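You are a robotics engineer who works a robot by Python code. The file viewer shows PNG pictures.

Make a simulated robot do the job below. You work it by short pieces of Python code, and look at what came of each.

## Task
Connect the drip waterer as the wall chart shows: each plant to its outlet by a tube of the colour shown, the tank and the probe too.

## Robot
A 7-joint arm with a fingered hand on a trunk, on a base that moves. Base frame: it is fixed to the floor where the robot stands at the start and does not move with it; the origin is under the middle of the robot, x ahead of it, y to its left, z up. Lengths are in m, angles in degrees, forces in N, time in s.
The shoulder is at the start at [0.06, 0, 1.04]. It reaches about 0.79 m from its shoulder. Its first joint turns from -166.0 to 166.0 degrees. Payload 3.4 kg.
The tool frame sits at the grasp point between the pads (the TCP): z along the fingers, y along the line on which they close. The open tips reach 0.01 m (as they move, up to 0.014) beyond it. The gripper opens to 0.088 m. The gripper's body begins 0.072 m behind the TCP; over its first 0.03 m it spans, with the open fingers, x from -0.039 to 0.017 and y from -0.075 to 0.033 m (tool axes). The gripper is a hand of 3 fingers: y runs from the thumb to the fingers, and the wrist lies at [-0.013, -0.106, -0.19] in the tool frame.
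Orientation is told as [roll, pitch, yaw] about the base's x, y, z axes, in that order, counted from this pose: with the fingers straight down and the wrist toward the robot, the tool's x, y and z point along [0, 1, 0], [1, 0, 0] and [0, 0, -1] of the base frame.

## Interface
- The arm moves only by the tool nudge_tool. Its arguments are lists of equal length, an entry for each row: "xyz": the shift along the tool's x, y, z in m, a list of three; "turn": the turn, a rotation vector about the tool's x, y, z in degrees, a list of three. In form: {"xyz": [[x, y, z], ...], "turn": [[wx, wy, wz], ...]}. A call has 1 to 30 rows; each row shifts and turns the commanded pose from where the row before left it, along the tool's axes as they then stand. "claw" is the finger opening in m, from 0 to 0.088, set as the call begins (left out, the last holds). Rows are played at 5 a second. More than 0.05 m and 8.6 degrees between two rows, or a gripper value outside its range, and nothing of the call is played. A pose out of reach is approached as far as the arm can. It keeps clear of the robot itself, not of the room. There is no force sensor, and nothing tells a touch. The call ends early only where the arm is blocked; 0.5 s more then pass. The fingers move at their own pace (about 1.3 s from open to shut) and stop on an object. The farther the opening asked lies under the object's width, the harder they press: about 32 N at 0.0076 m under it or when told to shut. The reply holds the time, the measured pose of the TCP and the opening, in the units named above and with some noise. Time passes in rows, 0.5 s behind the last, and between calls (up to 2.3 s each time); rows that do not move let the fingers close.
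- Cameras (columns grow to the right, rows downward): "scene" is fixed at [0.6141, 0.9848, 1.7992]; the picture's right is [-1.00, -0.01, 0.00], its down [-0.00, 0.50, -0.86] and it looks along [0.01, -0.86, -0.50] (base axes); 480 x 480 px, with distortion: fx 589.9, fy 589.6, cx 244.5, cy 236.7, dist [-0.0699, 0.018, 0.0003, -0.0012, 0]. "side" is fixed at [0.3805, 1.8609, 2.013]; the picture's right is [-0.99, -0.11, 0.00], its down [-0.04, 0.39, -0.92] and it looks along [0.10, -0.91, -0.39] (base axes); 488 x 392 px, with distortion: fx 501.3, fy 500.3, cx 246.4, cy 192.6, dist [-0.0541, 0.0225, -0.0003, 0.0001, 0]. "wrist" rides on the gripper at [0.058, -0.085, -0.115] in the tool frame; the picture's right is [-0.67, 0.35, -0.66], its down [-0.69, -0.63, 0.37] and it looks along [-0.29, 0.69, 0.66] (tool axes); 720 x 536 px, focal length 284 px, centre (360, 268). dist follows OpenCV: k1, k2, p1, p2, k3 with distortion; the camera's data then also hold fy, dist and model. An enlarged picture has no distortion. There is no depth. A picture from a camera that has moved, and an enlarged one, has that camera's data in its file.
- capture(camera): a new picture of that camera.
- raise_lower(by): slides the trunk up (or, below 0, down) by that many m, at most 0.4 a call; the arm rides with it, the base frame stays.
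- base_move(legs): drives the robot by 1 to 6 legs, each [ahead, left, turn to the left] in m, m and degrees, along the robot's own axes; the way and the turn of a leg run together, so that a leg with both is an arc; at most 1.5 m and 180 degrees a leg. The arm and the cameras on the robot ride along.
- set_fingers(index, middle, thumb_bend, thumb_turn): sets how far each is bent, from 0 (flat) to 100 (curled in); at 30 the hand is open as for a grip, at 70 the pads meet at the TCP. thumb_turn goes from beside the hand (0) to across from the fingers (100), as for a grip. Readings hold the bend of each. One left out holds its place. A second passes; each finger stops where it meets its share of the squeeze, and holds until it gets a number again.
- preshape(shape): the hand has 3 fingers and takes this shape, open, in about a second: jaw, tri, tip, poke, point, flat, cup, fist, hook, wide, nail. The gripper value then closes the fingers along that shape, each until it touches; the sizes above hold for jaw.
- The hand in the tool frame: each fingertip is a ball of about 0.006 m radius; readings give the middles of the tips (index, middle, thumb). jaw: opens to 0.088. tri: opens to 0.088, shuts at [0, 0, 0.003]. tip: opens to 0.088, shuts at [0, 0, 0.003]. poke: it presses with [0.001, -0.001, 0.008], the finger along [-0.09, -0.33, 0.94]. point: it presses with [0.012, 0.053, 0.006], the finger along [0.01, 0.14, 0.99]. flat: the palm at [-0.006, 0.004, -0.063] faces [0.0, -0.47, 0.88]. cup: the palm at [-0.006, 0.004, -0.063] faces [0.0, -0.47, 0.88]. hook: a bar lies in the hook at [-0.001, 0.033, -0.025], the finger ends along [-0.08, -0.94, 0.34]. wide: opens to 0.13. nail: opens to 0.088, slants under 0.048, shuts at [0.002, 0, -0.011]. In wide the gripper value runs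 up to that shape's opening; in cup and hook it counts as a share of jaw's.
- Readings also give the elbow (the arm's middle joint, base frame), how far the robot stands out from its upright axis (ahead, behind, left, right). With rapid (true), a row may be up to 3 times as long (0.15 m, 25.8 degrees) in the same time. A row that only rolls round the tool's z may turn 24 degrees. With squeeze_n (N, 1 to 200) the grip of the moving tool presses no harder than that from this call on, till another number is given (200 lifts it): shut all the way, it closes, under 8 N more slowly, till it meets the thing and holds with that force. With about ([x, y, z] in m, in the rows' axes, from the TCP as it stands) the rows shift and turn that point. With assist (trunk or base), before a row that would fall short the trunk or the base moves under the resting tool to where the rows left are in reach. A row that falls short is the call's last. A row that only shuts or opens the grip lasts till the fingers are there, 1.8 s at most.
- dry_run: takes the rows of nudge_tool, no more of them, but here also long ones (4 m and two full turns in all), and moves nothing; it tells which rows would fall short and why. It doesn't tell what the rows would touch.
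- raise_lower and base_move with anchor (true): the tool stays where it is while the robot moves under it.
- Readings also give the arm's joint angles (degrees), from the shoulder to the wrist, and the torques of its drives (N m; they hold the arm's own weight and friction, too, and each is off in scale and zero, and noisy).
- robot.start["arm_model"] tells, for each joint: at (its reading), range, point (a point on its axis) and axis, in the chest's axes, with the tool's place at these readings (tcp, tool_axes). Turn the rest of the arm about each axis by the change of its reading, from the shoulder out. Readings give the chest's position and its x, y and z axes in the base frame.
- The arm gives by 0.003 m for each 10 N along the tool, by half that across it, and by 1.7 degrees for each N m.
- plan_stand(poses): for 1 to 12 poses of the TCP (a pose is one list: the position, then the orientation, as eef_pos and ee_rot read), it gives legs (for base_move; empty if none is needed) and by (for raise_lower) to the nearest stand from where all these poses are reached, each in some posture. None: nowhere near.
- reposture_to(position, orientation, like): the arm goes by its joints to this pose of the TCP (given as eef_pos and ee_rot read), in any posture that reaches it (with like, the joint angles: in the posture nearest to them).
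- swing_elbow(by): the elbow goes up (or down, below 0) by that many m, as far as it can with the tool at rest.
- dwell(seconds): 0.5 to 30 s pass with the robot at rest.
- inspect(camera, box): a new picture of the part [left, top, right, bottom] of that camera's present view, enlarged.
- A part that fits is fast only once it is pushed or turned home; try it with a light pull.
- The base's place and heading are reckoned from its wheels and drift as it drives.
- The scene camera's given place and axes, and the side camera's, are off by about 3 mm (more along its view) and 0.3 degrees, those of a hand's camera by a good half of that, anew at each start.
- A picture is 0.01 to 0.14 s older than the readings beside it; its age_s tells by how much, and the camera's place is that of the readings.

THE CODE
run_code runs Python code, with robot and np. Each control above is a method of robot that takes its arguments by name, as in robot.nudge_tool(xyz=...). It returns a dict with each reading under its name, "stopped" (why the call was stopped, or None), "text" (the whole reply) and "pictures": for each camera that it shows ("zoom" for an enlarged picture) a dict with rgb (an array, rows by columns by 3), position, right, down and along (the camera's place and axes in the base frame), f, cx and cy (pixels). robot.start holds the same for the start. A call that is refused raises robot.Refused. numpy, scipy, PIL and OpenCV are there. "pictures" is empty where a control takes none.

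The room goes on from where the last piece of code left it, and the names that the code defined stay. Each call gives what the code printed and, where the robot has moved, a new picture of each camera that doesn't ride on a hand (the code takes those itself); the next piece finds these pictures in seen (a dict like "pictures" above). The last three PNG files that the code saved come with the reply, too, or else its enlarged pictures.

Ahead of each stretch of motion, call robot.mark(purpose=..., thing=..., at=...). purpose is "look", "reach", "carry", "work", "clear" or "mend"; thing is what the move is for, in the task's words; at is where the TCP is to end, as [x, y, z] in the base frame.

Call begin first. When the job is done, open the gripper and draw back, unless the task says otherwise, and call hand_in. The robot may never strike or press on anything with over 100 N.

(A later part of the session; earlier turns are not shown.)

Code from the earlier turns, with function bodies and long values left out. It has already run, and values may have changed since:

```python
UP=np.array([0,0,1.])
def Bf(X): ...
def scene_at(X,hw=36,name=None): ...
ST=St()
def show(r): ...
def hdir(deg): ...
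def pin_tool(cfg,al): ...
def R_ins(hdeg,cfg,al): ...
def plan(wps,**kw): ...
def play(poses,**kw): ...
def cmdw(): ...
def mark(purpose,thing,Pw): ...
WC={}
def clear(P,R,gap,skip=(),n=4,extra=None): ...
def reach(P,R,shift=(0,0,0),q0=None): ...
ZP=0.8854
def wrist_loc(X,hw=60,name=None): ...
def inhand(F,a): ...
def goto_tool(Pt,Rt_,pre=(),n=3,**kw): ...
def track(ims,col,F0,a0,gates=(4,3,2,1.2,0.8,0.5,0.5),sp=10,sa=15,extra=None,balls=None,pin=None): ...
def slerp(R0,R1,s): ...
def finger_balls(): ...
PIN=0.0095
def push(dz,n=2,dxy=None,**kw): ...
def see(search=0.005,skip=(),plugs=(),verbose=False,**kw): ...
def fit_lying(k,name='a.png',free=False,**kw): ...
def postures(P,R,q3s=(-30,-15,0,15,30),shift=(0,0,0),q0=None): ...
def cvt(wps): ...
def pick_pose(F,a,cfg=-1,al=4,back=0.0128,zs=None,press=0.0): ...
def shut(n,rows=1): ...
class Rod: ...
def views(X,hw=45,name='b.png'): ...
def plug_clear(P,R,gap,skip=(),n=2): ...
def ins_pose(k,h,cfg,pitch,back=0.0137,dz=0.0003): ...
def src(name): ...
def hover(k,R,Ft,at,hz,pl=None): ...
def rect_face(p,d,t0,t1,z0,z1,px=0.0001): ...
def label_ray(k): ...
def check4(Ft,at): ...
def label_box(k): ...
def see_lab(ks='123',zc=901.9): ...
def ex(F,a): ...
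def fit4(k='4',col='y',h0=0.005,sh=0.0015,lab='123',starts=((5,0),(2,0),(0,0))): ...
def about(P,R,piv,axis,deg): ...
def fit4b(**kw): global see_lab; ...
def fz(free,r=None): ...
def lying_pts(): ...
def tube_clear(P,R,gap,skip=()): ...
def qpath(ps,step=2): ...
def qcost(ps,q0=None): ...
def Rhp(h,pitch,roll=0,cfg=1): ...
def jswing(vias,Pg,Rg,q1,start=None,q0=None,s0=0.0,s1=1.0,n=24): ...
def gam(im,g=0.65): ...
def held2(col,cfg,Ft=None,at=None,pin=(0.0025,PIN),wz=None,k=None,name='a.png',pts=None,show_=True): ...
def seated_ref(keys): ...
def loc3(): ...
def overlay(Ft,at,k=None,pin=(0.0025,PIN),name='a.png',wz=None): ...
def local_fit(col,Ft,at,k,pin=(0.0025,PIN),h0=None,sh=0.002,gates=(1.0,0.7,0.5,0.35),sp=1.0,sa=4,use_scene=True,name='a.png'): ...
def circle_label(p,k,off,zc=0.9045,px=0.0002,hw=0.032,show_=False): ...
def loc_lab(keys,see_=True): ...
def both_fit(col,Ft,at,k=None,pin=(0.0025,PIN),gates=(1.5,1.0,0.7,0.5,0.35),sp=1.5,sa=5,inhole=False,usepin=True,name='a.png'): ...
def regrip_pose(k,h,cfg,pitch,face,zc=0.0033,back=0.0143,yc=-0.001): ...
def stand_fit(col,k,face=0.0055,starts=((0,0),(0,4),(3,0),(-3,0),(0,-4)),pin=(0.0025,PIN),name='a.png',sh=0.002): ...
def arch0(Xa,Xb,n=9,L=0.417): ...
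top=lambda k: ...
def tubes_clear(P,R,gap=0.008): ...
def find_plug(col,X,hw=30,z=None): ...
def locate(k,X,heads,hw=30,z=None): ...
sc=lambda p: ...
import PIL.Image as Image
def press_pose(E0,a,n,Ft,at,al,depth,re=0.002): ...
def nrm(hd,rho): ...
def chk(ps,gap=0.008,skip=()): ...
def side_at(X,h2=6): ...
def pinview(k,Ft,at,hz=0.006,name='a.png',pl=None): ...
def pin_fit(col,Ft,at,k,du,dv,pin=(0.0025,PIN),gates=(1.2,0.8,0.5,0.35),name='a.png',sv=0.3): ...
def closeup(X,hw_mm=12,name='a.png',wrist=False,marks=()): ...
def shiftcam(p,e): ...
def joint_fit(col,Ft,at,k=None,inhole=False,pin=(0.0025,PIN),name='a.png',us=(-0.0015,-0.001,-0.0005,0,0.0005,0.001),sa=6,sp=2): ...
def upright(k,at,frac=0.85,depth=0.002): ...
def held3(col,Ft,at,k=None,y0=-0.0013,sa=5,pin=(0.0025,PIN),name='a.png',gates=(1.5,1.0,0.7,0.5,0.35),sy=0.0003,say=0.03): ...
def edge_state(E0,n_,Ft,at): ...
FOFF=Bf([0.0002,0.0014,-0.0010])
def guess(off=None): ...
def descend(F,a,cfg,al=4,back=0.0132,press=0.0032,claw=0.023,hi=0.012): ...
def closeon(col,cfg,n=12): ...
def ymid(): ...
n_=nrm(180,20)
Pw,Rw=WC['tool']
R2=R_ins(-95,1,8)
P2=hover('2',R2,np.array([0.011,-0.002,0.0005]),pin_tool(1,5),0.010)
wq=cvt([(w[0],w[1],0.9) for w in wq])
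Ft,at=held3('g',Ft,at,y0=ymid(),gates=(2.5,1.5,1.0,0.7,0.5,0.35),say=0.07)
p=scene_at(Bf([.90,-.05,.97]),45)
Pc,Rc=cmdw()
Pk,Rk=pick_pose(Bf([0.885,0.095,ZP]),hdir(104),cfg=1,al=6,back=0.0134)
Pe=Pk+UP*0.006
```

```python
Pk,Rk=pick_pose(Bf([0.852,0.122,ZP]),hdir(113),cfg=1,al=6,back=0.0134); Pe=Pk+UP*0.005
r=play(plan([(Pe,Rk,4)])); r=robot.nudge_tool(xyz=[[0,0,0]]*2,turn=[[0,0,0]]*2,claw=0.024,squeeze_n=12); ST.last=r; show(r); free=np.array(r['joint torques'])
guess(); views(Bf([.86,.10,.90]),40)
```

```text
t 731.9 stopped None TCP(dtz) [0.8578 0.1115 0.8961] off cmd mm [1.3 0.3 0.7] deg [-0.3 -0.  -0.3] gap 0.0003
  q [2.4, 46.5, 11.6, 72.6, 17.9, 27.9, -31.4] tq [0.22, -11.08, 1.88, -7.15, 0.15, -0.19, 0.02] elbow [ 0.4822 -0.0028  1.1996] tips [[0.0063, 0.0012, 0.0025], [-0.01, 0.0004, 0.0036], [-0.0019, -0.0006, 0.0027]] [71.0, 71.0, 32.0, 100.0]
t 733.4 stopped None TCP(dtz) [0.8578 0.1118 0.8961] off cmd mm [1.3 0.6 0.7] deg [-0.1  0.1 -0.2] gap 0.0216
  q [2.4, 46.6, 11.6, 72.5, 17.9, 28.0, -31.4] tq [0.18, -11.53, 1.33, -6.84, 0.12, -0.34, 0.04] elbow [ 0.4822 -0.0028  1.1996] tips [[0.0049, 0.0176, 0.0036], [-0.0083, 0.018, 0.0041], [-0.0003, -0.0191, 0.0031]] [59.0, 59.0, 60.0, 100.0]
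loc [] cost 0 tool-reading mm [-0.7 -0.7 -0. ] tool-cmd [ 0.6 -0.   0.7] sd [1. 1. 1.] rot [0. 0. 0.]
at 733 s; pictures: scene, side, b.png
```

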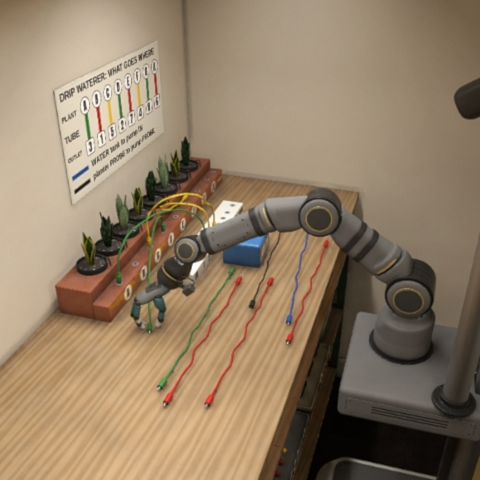

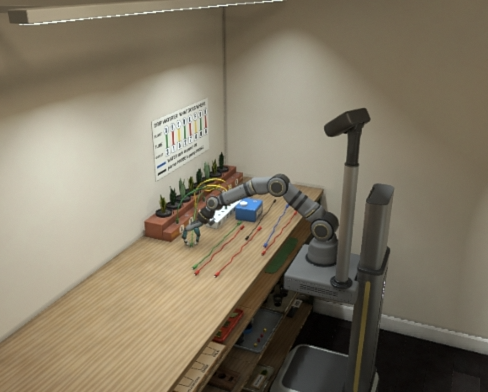

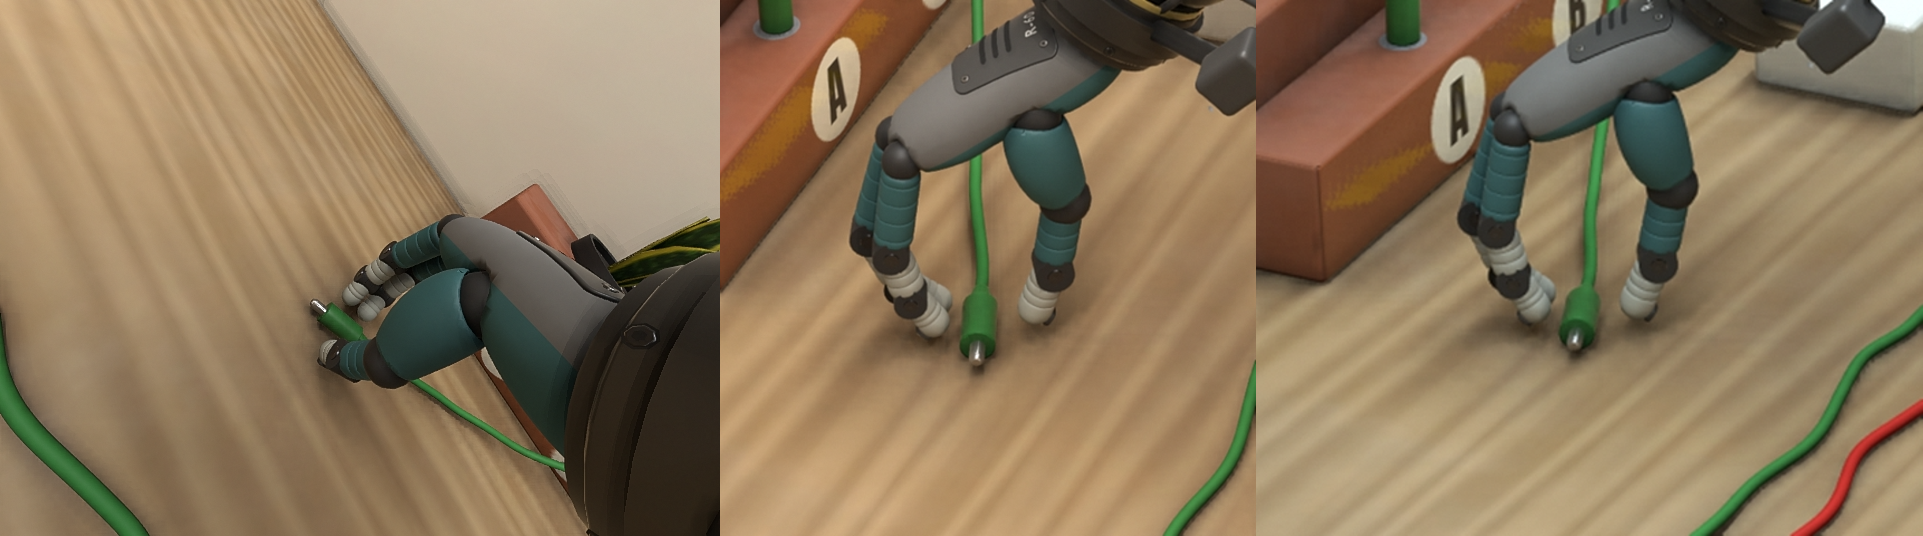

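```python
locate('g1a',Bf([0.855,0.115,ZP]),[100,115,130],hw=12); guess(); F,a=fit_lying('g1a',name='b.png')
Pk,Rk=pick_pose(F,a,cfg=1,al=3,back=0.0135,press=0.003); Pk=Pk+Rk[:,1]*0.0007
mark('reach','green tube, other plug (for outlet 2)',Pk)
r=goto_tool(Pk,Rk,pre=[(Pk+UP*0.006,Rk,1.5)],n=2.5,claw=0.019); print(fz(free))
r=shut(7); r=shut(13)
def qz(col,Ft,at,save=None):
    """quiet in-hand fit"""
    Pw,Rw=WC['tool']; C,Rr=finger_balls(); bl=(Pw+C@Rw.T,Rr); F,a=Pw+Rw@Ft,Rw@at; wz=wrist_loc(Pw+Rw@np.array([0.003*np.sign(at[0])-0.002,-0.001,0.004]),50); y0=ymid(); best=None
    def ex(F,a):
        f,b=inhand(F,a); return np.array([((f-0.012*b)[1]-y0)/0.0003,b[1]/0.04])
    for dz in(0,0.002,-0.002):
        try: F1,a1,u=track([wz],col,F+Rw[:,2]*dz,a,gates=(2,1.3,0.9,0.6,0.4),sp=3,sa=7,extra=ex,balls=bl,pin=(0.0025,PIN) if at[0]>0 else None)
        except Exception: continue
        s=WC['ne'][0]-1.5*WC['so'].cost
        if best is None or s>best[0]: best=(s,F1,a1,WC['ne'][0])
    Ft,at=inhand(best[1],best[2]); M=Ft-0.012*at; z=(M[2]+(-0.001-M[0])*at[2]/at[0])*1000
    print('   t',ST.last['clock'],'z',round(z,2),'y',round(M[1]*1000,1),'x',round(Ft[0]*1000,1),'alpha',round(np.degrees(np.arctan2(at[2],abs(at[0]))),1),'yaw',round(np.degrees(at[1]),1),'n',best[3],'bend',ST.last['bend'][:3],'gap',ST.last['finger_gap']); WC['z']=z
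    if save is not None: save.append(np.asarray(gam(wz['rgb'])))
    return Ft,at
ims=[]; guess(FOFF+UP*0.002); Ft,at=qz('g',np.array([0.0115,-0.0013,0.004]),pin_tool(1,3),ims)
r=push(-0.0075,n=1); guess(); Ft,at=qz('g',Ft,at,ims)
for i in range(2):
    ST.last=robot.dwell(seconds=1.0); Ft,at=qz('g',Ft,at,ims)
Image.fromarray(np.vstack([np.hstack(ims[:2]),np.hstack(ims[2:])])).save('a.png')
```

```text
g1a [0.8531 0.127  0.8855] yaw 112.2 pitch 0.3 [117] 17.7
loc [] cost 0 tool-reading mm [-0.7 -0.7 -0. ] tool-cmd [ 0.6 -0.   0.7] sd [1. 1. 1.] rot [0. 0. 0.]
g1a moved mm [-0.  -0.9 -0.2] deg 0.5 [119] 5.6
t 734.7 stopped None TCP(dtz) [0.8593 0.1153 0.8905] off cmd mm [1.5 1.1 2.3] deg [ 0.4 -0.2 -0. ] gap 0.0181
  q [-1.4, 46.7, 8.1, 72.3, 15.7, 27.0, -27.7] tq [0.79, -10.57, 1.1, -5.09, 0.06, 0.08, 0.02] elbow [0.4833 0.0074 1.1974] tips [[0.004, 0.0146, 0.0031], [-0.0092, 0.0155, 0.0032], [0.0, -0.0154, 0.003]] [62.0, 61.0, 62.0, 100.0]
[1.8 0.8 1.2]
t 736.1 stopped None TCP(dtz) [0.8588 0.1153 0.8902] off cmd mm [1.1 1.1 2. ] deg [ 0.4 -0.2 -0. ] gap 0.0068
  q [-1.4, 46.7, 8.1, 72.4, 15.7, 26.9, -27.7] tq [-0.18, -9.29, 0.91, -5.17, -0.01, 0.11, 0.07] elbow [0.4833 0.0074 1.1974] tips [[0.0053, 0.0091, 0.004], [-0.0097, 0.0095, 0.0024], [0.0001, -0.0112, 0.003]] [66.0, 66.0, 67.0, 100.0]
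t 736.6 stopped None TCP(dtz) [0.8588 0.1156 0.8903] off cmd mm [1.  1.4 2.1] deg [ 0.4 -0.2 -0. ] gap 0.006
  q [-1.4, 46.7, 8.1, 72.4, 15.7, 26.9, -27.7] tq [0.0, -9.49, 0.79, -4.86, -0.05, 0.18, 0.03] elbow [0.4833 0.0074 1.1974] tips [[0.0053, 0.0091, 0.004], [-0.0097, 0.0095, 0.0024], [0.0001, -0.0112, 0.003]] [67.0, 67.0, 67.0, 100.0]
loc [] cost 0 tool-reading mm [-0.9 -0.8 -0.3] tool-cmd [0.1 0.6 1.8] sd [1. 1. 1.] rot [0. 0. 0.]
   t 736.6 z 3.66 y -1.4 x 10.9 alpha 2.6 yaw -1.7 n 103 bend [67.0, 67.0, 67.0] gap 0.006
t 737.6 stopped None TCP(dtz) [0.8577 0.1167 0.895 ] off cmd mm [-0.1  2.6 -0.7] deg [ 0.4 -0.1 -0. ] gap 0.0058
  q [-1.5, 46.2, 7.9, 72.1, 15.6, 27.8, -27.3] tq [0.02, -12.02, 0.94, -7.14, 0.08, -0.32, 0.11] elbow [0.4824 0.0083 1.1973] tips [[0.0053, 0.0091, 0.004], [-0.0097, 0.0095, 0.0024], [0.0001, -0.0112, 0.003]] [66.0, 66.0, 67.0, 100.0]
loc [] cost 0 tool-reading mm [-0.1 -1.  -0.4] tool-cmd [-0.2  1.6 -1.1] sd [1. 1. 1.] rot [0. 0. 0.]
   t 737.6 z 3.97 y -1.5 x 10.8 alpha 2.9 yaw -0.8 n 97 bend [66.0, 66.0, 67.0] gap 0.0058
   t 738.6 z 3.98 y -1.5 x 10.8 alpha 1.3 yaw -1.8 n 99 bend [66.0, 66.0, 67.0] gap 0.0058
   t 739.6 z 3.99 y -1.5 x 10.8 alpha 1.6 yaw -1.7 n 98 bend [66.0, 66.0, 67.0] gap 0.0058
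at 740 s; pictures: scene, side, b.png, a.png
```

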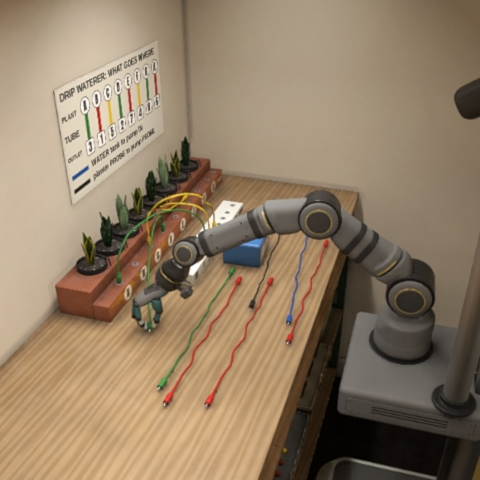

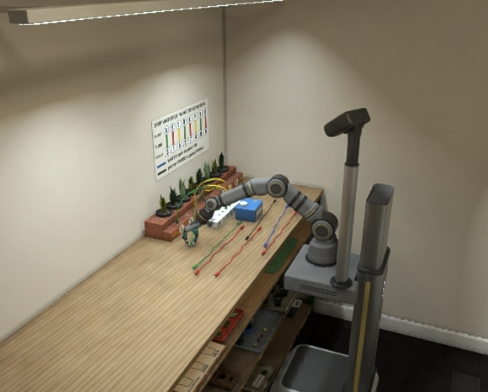

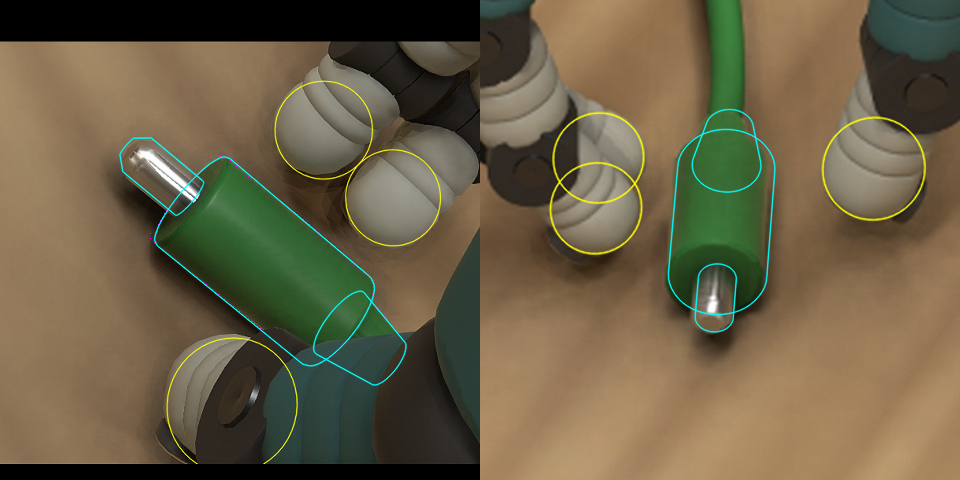

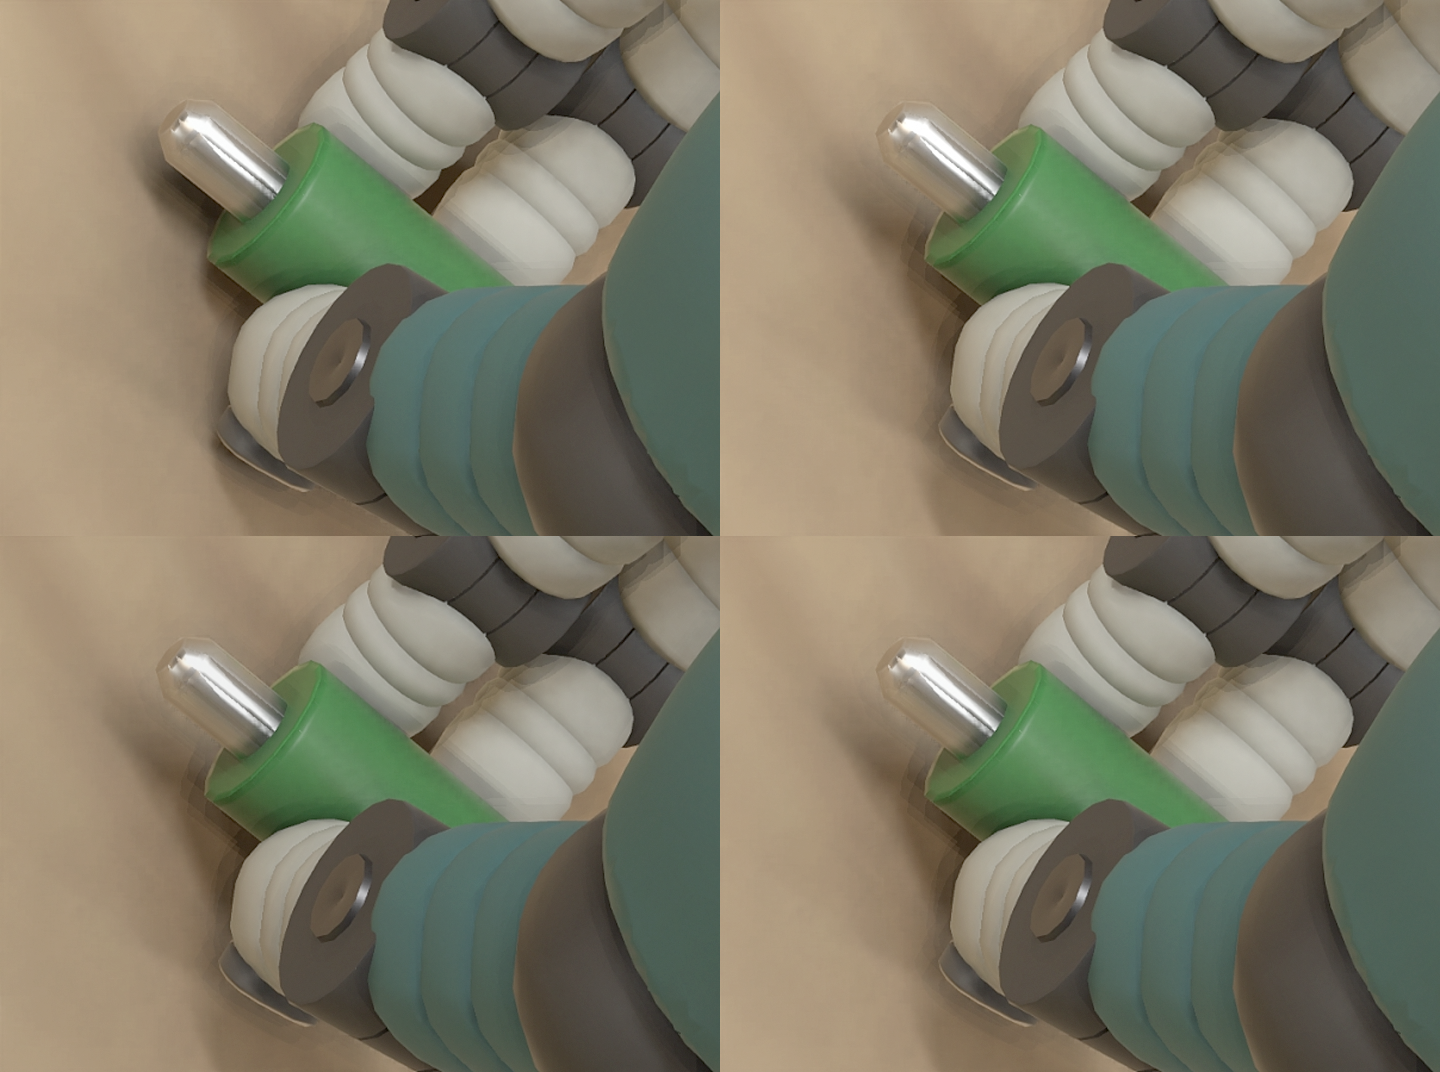

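```python
for n in ['qz','held3','joint_fit','pin_fit','upright','descend','closeon','chk','guess','press_pose','edge_state','jswing','plan','cvt','play','goto_tool','push','shut','about','hover','regrip_pose','R_ins','ins_pose','pick_pose','pin_tool','mark','fz','cmdw']:
    try: print(src(n))
    except Exception as e: print(n,'ERR',e)
```

```text
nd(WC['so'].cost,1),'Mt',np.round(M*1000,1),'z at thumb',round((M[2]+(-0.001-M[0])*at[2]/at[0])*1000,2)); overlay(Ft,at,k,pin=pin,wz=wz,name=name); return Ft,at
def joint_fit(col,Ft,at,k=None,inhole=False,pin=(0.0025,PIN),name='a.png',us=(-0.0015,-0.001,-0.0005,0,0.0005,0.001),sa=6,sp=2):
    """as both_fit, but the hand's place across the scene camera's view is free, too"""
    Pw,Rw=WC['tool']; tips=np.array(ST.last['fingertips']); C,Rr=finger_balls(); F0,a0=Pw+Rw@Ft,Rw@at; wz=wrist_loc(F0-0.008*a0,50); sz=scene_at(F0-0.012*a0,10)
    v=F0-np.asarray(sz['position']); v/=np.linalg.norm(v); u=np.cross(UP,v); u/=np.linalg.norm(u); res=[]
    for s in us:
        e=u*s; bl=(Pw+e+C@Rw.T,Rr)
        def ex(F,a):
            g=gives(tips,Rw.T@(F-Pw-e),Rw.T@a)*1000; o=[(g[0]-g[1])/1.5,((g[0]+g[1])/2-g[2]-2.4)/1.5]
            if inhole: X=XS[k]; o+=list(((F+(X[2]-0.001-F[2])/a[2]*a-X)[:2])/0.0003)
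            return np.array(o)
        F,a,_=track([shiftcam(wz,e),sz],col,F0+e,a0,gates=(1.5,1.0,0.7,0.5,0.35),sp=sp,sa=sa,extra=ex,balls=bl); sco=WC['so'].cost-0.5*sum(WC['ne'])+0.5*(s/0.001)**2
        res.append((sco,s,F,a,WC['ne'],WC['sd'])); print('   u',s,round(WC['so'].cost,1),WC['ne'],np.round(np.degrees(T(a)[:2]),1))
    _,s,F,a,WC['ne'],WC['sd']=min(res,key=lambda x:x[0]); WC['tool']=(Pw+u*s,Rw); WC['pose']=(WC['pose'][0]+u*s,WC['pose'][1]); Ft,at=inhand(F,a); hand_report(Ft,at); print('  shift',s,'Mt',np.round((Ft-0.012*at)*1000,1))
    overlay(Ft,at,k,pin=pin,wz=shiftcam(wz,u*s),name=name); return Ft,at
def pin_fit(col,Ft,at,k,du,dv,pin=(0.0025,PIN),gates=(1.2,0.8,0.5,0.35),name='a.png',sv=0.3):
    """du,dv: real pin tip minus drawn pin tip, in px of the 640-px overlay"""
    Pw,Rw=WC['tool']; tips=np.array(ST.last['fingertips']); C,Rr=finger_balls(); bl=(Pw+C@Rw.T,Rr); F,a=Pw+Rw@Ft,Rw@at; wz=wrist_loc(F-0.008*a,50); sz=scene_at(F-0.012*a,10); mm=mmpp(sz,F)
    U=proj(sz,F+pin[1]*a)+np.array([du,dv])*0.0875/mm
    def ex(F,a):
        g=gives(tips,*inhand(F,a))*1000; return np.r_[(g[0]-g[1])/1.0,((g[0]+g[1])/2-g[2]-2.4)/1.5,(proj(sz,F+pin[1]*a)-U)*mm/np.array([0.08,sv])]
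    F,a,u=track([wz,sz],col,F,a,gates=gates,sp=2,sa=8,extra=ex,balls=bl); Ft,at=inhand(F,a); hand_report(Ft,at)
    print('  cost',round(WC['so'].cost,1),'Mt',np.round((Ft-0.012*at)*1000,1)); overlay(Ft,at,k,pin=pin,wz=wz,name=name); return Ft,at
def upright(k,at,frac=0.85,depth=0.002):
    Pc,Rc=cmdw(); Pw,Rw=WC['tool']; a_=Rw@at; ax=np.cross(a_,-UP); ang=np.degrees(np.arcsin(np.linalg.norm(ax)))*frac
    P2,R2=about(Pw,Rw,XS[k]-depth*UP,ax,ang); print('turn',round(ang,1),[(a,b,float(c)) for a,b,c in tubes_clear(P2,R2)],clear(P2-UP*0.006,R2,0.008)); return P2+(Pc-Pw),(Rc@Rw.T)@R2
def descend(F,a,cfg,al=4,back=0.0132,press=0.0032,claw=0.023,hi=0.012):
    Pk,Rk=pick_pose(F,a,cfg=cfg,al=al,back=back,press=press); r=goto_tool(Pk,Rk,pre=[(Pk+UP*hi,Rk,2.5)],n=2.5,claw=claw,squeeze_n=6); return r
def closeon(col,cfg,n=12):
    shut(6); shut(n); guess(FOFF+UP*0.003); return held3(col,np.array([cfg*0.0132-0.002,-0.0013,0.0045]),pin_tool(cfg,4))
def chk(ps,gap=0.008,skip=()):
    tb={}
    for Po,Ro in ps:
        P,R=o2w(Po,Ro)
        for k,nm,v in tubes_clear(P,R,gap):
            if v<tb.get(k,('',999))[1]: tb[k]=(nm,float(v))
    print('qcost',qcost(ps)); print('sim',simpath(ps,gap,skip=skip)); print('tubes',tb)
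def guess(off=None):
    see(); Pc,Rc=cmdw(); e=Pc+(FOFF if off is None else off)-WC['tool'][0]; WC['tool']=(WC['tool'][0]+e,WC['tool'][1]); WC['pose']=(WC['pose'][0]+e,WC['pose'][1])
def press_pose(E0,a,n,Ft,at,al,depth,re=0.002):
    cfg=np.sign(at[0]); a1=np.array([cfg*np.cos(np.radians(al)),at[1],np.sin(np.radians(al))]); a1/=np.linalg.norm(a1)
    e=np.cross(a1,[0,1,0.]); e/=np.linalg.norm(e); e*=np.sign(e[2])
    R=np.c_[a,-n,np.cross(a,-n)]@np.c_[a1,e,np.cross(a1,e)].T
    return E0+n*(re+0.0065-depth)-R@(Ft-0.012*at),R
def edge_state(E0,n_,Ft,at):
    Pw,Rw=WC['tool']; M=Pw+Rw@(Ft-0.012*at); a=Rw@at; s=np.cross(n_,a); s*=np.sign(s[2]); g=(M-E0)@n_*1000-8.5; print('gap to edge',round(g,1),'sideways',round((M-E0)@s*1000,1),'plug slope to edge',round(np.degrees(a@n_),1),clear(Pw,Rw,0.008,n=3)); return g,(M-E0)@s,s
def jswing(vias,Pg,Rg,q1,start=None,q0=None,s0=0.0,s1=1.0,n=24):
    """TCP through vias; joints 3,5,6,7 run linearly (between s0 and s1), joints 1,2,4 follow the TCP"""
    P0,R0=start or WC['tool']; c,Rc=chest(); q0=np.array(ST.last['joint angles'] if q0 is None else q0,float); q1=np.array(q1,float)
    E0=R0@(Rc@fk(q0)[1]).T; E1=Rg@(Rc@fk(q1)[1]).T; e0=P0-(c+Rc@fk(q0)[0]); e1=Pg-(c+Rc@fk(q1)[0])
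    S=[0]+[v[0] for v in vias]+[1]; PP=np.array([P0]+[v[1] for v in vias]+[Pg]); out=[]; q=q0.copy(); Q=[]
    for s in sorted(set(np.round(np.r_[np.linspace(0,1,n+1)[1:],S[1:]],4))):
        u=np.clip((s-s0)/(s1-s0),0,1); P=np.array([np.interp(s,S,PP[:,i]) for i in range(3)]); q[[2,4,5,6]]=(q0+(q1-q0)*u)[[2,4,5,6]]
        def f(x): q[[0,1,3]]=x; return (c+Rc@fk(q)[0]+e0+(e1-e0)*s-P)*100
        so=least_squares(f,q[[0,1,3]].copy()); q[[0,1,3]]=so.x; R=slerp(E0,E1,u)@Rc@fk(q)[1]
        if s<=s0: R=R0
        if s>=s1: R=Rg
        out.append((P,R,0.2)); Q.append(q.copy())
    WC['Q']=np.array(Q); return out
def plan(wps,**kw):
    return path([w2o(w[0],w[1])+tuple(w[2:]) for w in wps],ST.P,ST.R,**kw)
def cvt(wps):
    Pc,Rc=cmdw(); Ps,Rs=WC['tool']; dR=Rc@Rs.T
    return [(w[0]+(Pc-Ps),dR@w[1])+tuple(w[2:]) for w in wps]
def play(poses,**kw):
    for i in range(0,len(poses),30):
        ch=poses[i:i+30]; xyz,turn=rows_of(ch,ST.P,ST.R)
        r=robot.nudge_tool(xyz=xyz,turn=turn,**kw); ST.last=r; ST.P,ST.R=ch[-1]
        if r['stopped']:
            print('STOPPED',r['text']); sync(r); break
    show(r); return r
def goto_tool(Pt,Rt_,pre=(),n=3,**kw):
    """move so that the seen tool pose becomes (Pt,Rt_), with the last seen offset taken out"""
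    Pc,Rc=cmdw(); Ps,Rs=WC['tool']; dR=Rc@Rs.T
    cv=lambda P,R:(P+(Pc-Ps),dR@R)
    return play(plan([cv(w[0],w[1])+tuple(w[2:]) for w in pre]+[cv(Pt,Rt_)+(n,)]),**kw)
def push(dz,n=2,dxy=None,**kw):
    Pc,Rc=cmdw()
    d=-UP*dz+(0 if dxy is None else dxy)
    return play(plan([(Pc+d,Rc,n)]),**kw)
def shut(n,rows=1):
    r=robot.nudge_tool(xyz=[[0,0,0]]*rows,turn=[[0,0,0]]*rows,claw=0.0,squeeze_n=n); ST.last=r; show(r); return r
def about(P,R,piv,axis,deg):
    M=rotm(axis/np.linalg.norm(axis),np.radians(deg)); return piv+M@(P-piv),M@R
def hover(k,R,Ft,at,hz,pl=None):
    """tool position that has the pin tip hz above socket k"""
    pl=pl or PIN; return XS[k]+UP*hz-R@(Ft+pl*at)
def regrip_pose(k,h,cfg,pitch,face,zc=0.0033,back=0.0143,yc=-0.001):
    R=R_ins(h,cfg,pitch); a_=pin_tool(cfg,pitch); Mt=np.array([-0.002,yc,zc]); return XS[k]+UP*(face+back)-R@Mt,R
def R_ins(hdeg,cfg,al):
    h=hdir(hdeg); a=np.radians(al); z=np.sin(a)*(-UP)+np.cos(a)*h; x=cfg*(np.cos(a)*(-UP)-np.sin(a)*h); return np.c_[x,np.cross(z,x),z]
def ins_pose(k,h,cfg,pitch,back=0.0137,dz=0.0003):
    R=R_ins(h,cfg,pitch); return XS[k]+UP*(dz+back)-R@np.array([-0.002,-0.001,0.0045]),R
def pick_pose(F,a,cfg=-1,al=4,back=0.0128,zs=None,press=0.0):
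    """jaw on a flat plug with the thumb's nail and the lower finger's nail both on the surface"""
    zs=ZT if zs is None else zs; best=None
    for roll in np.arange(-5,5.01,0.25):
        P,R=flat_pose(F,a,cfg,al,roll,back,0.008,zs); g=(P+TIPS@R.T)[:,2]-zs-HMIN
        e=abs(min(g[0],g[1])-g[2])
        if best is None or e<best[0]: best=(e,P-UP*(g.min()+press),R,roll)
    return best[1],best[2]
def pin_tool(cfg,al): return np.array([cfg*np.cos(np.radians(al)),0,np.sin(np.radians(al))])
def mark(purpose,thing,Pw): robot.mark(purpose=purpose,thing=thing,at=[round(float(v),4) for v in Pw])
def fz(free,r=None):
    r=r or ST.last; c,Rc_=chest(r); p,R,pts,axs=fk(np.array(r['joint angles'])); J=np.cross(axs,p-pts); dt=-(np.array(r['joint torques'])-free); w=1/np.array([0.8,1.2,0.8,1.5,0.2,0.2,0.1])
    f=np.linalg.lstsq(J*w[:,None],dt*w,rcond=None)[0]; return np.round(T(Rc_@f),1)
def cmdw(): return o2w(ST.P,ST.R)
at 740 s; pictures: none, as the robot has not moved
```

```python
for n in ['qz','held3','ymid','see','see_lab','loc_lab','seat','hand_report','clear','plug_clear','tube_clear','tubes_clear','reach','postures','qcost','simpath','path']:
    try: print(src(n))
    except Exception as e: print(n,'ERR',e)
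```

```text
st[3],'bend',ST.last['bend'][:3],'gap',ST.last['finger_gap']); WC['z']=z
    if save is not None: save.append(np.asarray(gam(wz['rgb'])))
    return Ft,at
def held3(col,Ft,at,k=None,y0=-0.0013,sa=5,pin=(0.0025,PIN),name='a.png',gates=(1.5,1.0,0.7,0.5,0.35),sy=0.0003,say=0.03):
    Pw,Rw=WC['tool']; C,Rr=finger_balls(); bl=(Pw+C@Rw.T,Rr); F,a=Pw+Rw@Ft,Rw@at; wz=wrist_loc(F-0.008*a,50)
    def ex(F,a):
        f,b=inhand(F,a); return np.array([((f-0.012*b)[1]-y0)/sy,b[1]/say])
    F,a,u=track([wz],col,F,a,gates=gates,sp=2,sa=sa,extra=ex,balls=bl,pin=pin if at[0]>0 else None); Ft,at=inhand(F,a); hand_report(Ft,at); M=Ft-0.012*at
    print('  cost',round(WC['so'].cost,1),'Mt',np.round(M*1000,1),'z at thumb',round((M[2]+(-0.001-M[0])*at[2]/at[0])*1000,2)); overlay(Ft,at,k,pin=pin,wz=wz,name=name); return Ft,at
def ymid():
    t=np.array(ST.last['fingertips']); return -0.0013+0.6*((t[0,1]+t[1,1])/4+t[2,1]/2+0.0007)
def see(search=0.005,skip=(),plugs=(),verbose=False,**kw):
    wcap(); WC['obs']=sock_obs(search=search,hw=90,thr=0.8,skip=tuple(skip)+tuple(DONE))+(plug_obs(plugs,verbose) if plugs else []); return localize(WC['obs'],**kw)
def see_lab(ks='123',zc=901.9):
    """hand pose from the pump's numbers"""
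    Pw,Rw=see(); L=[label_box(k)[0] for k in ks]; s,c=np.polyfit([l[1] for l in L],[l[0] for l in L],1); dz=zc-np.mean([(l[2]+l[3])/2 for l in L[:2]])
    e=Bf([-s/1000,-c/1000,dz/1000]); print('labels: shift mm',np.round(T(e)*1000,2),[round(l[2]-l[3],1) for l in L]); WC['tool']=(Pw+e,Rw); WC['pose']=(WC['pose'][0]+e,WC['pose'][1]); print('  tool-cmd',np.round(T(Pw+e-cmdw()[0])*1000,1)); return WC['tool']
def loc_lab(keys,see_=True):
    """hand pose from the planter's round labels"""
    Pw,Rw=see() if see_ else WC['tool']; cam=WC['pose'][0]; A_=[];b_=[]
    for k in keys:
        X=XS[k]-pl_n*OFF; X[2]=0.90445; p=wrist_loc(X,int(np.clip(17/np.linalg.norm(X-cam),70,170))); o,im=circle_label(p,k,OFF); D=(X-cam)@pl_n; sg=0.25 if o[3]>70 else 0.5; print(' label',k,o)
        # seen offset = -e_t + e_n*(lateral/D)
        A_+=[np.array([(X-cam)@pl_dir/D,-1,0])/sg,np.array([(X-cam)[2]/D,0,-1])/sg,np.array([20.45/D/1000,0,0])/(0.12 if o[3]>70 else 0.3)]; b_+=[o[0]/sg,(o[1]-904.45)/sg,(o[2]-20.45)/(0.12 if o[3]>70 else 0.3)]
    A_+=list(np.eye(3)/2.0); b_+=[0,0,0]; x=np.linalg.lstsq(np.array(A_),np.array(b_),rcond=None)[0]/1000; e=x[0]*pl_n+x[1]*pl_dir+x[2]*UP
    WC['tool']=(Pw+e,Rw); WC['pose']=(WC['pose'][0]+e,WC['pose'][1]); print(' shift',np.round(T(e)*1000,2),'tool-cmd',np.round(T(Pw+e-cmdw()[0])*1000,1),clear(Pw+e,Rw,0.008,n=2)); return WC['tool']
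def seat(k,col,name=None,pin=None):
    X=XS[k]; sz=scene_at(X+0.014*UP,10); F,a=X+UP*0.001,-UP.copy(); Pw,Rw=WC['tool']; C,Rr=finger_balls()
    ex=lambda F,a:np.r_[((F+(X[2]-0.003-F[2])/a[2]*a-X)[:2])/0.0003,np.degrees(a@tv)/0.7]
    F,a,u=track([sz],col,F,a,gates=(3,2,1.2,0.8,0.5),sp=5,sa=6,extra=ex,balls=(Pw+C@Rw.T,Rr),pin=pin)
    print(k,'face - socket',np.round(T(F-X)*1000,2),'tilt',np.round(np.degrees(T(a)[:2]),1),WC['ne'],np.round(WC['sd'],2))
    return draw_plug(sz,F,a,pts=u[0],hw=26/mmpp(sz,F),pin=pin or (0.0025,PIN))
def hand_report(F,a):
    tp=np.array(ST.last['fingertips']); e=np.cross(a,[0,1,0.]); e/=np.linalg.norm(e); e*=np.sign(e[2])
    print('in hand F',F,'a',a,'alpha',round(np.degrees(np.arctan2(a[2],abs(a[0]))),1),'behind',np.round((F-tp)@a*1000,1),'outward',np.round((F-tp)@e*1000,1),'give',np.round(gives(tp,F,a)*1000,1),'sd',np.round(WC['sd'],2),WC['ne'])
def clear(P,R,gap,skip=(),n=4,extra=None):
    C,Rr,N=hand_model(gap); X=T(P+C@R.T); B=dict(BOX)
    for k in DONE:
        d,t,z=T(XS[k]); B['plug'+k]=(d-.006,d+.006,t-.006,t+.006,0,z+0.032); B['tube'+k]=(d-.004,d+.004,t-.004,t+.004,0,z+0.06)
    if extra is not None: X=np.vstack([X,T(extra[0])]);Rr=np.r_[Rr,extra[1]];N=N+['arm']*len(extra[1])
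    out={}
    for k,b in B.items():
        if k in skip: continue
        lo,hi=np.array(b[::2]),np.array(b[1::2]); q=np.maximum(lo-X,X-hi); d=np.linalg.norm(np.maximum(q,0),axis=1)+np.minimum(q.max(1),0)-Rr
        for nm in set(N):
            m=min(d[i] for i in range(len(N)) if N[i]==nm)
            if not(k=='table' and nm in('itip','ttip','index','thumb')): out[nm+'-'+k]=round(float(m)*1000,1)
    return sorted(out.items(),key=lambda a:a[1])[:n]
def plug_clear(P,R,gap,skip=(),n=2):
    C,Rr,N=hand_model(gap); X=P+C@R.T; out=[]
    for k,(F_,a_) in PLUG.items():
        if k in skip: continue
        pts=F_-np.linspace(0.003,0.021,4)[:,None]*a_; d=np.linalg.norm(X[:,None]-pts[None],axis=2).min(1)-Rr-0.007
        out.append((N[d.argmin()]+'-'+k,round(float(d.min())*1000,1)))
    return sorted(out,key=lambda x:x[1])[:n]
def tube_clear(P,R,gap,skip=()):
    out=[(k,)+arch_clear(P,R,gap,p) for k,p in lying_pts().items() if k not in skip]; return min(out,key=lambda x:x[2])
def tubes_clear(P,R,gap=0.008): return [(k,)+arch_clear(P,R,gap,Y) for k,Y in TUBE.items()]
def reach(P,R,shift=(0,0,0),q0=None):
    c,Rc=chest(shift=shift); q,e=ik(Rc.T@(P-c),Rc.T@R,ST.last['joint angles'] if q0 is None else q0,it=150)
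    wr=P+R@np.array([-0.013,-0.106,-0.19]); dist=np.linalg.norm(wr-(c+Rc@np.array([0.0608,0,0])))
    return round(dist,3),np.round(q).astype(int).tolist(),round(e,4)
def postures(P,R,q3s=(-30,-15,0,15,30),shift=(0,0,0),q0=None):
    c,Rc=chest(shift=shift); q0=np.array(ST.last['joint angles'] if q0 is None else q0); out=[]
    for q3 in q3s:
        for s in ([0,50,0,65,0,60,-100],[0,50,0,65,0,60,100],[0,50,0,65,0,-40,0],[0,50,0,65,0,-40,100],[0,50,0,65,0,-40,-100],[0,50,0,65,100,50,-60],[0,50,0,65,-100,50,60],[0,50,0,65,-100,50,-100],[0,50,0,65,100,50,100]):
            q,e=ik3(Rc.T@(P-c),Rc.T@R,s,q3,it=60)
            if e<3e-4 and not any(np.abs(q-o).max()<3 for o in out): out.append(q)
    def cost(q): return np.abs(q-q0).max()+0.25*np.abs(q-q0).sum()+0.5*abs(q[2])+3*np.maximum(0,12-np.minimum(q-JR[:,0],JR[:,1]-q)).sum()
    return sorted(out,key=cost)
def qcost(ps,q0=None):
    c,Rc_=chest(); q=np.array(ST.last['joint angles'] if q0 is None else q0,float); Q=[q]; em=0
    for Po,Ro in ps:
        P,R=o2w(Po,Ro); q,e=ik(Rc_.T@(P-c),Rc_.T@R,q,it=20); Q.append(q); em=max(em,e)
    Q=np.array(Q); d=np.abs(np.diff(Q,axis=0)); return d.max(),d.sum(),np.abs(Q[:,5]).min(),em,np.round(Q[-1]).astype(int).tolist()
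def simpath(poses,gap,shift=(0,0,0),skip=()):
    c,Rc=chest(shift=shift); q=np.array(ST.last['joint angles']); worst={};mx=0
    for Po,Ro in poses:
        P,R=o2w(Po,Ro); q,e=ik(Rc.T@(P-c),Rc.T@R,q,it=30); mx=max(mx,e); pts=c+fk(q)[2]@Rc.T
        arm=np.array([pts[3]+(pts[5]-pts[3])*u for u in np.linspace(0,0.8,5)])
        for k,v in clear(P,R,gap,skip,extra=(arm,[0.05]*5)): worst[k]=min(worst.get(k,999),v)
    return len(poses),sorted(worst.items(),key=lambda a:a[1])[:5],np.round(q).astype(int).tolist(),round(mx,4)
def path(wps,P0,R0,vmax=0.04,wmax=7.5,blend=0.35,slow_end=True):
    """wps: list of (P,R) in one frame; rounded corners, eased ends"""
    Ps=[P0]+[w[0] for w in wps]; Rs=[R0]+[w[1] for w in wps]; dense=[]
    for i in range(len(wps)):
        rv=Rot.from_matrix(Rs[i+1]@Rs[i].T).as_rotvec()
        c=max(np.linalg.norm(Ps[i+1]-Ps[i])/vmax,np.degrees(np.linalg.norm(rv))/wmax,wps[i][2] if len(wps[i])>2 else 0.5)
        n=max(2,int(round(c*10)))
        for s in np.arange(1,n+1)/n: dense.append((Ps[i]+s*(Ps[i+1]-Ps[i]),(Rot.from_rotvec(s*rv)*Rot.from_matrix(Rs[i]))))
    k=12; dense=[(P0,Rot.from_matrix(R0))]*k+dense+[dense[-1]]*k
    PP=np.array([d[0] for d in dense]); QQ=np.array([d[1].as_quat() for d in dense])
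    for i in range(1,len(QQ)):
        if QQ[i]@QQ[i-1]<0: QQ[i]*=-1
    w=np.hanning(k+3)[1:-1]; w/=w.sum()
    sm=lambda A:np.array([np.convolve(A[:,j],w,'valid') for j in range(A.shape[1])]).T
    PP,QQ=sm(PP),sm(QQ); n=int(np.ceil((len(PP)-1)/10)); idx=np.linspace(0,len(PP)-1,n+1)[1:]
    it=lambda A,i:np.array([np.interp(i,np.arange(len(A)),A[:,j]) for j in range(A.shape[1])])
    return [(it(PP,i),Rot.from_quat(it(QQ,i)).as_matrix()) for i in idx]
at 740 s; pictures: none, as the robot has not moved
```

```python
from PIL import Image
p=robot.capture(camera='scene')['pictures']['scene']; s_=robot.capture(camera='side')['pictures']['side']
z1=robot.inspect(camera='scene',box=[90,150,390,450])['pictures']['zoom']
Image.fromarray(z1['rgb']).save('a.png'); Image.fromarray(p['rgb']).save('b.png')
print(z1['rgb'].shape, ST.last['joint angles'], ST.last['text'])
print(src('views')); print(src('tubefit')); print(src('closeup')); print(src('side_at')); print(src('scene_at'))
```

```text
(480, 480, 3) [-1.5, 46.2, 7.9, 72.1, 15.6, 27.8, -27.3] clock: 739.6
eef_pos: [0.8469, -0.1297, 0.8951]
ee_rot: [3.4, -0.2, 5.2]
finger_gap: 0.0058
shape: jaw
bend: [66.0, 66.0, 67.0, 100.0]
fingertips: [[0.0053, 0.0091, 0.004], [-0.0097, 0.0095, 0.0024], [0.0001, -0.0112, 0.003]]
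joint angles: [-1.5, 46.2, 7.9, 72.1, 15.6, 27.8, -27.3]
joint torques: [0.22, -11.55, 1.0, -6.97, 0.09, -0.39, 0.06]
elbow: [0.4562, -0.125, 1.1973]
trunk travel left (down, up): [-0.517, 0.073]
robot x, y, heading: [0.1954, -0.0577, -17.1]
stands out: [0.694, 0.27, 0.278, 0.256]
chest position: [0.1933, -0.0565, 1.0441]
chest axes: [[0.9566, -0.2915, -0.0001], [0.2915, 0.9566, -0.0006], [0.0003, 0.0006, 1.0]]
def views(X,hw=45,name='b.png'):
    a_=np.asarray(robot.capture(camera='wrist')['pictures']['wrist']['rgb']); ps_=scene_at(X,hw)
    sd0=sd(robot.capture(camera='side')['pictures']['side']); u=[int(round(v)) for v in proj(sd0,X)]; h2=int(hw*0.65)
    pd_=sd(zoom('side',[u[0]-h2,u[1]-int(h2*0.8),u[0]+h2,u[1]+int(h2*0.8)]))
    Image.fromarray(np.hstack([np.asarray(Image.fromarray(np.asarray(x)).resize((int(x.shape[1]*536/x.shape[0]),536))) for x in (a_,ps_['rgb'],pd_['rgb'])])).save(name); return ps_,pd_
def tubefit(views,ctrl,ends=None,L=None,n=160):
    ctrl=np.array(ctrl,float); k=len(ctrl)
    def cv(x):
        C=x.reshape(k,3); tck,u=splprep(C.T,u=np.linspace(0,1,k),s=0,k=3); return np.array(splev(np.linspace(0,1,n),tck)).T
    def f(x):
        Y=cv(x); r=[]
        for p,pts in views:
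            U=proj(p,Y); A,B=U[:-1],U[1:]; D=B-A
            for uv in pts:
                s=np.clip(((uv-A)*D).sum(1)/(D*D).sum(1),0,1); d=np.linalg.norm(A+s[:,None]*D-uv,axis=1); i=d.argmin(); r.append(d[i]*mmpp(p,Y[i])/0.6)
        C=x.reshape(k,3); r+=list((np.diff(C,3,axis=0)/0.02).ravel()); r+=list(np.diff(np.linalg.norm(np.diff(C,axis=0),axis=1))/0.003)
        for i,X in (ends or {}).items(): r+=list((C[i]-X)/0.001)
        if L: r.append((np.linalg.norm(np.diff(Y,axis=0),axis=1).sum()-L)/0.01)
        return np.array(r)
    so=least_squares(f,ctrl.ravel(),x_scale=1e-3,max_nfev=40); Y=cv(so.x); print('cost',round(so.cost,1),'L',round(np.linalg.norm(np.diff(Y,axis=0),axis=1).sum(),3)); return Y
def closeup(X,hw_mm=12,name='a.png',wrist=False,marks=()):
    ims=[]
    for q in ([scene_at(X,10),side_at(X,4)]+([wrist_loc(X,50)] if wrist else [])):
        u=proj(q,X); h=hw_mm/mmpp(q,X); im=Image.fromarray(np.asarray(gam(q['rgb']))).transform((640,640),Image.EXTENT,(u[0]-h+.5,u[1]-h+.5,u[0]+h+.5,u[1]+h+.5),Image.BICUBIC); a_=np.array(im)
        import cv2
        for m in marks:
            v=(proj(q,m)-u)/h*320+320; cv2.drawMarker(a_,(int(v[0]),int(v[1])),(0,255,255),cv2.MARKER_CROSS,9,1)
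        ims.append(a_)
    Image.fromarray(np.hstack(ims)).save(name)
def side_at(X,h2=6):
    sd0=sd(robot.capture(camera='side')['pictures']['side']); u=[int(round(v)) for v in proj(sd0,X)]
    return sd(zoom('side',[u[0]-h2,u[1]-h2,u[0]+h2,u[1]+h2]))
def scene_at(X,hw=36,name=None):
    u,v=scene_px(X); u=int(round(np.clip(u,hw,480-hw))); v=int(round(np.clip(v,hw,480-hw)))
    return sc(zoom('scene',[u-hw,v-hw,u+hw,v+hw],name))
at 740 s; pictures: a.png, b.png
```

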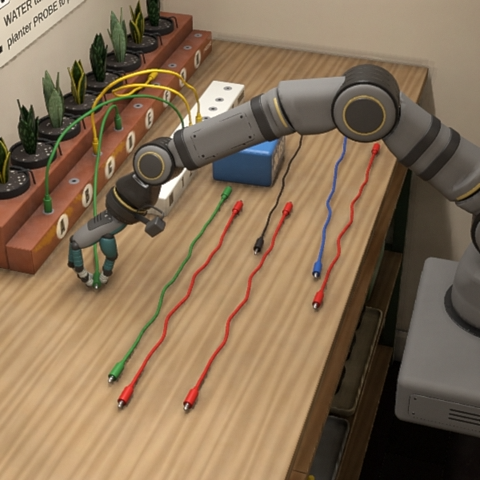

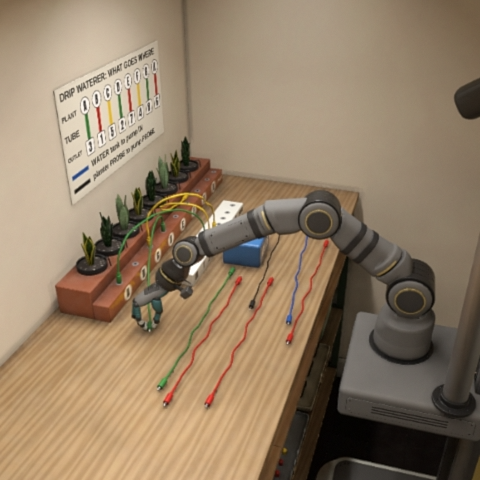

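```python
print(src('src'))
import linecache
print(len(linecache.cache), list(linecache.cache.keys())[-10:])
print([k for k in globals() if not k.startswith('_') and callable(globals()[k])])
print(src('qz'))
z1=robot.inspect(camera='scene',box=[100,180,240,340])['pictures']['zoom']
z2=robot.inspect(camera='side',box=[130,130,290,260])['pictures']['zoom']
Image.fromarray(z1['rgb']).save('a.png'); Image.fromarray(z2['rgb']).save('b.png')
```

```text
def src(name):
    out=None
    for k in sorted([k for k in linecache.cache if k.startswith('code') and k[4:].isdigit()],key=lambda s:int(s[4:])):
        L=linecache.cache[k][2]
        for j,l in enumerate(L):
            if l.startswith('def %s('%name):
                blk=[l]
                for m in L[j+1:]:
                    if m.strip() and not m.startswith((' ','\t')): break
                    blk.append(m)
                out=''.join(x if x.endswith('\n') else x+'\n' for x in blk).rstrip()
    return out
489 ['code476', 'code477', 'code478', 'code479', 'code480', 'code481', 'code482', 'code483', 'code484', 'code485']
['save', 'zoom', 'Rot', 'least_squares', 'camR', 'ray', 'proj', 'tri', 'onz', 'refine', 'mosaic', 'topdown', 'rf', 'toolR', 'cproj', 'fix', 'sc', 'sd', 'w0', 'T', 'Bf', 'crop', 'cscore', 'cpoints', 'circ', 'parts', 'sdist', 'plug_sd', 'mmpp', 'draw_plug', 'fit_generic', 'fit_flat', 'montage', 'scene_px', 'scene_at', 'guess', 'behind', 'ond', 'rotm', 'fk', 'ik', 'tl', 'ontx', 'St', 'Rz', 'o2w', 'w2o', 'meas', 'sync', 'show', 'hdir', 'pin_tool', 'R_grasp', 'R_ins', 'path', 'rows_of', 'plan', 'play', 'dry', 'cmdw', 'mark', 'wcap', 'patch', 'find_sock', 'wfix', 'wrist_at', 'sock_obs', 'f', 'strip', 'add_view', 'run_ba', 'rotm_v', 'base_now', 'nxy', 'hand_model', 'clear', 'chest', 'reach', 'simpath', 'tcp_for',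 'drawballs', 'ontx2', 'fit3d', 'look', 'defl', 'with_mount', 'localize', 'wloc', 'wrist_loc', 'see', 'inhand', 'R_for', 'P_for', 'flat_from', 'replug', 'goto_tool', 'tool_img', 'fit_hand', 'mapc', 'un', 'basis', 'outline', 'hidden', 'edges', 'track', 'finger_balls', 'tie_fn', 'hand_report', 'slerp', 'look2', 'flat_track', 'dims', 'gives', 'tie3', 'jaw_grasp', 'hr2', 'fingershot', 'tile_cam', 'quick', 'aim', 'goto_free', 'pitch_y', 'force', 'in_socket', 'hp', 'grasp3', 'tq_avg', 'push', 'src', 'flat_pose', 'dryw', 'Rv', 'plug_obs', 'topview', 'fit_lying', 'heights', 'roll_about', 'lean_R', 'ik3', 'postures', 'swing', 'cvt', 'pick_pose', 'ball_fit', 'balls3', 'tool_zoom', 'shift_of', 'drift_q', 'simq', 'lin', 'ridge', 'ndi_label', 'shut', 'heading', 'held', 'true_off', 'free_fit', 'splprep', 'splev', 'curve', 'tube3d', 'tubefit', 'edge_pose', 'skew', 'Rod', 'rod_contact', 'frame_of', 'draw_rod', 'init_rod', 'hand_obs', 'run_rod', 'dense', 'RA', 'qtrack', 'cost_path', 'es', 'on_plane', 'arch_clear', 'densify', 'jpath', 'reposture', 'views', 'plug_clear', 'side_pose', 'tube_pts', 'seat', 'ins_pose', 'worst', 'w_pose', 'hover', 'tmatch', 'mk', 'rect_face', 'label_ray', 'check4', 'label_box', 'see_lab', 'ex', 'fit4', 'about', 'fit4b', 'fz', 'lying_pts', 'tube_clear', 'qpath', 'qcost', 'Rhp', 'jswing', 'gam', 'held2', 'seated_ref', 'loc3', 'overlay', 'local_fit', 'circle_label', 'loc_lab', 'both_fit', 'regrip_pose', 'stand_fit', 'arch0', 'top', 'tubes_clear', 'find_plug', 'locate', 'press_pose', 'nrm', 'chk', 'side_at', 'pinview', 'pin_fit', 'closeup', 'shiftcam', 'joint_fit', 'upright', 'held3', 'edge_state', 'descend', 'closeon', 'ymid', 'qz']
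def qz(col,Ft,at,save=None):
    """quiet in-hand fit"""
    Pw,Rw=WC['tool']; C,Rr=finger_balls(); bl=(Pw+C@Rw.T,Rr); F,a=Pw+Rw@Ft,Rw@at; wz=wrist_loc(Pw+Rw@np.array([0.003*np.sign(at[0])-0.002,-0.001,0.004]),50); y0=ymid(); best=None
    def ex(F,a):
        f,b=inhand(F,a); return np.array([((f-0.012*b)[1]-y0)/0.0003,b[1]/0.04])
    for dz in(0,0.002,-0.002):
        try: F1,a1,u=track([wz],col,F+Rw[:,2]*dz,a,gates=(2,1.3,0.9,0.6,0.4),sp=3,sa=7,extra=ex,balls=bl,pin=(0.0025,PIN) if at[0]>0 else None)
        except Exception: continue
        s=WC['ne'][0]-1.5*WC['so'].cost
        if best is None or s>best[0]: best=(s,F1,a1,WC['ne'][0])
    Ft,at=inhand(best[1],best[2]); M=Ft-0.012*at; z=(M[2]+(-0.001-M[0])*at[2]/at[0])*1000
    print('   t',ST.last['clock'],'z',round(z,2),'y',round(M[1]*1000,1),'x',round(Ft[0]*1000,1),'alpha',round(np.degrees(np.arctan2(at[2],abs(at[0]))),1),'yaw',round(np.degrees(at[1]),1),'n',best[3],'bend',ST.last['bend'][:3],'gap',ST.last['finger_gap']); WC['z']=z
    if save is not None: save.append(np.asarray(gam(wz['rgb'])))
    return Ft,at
at 740 s; pictures: a.png, b.png
```

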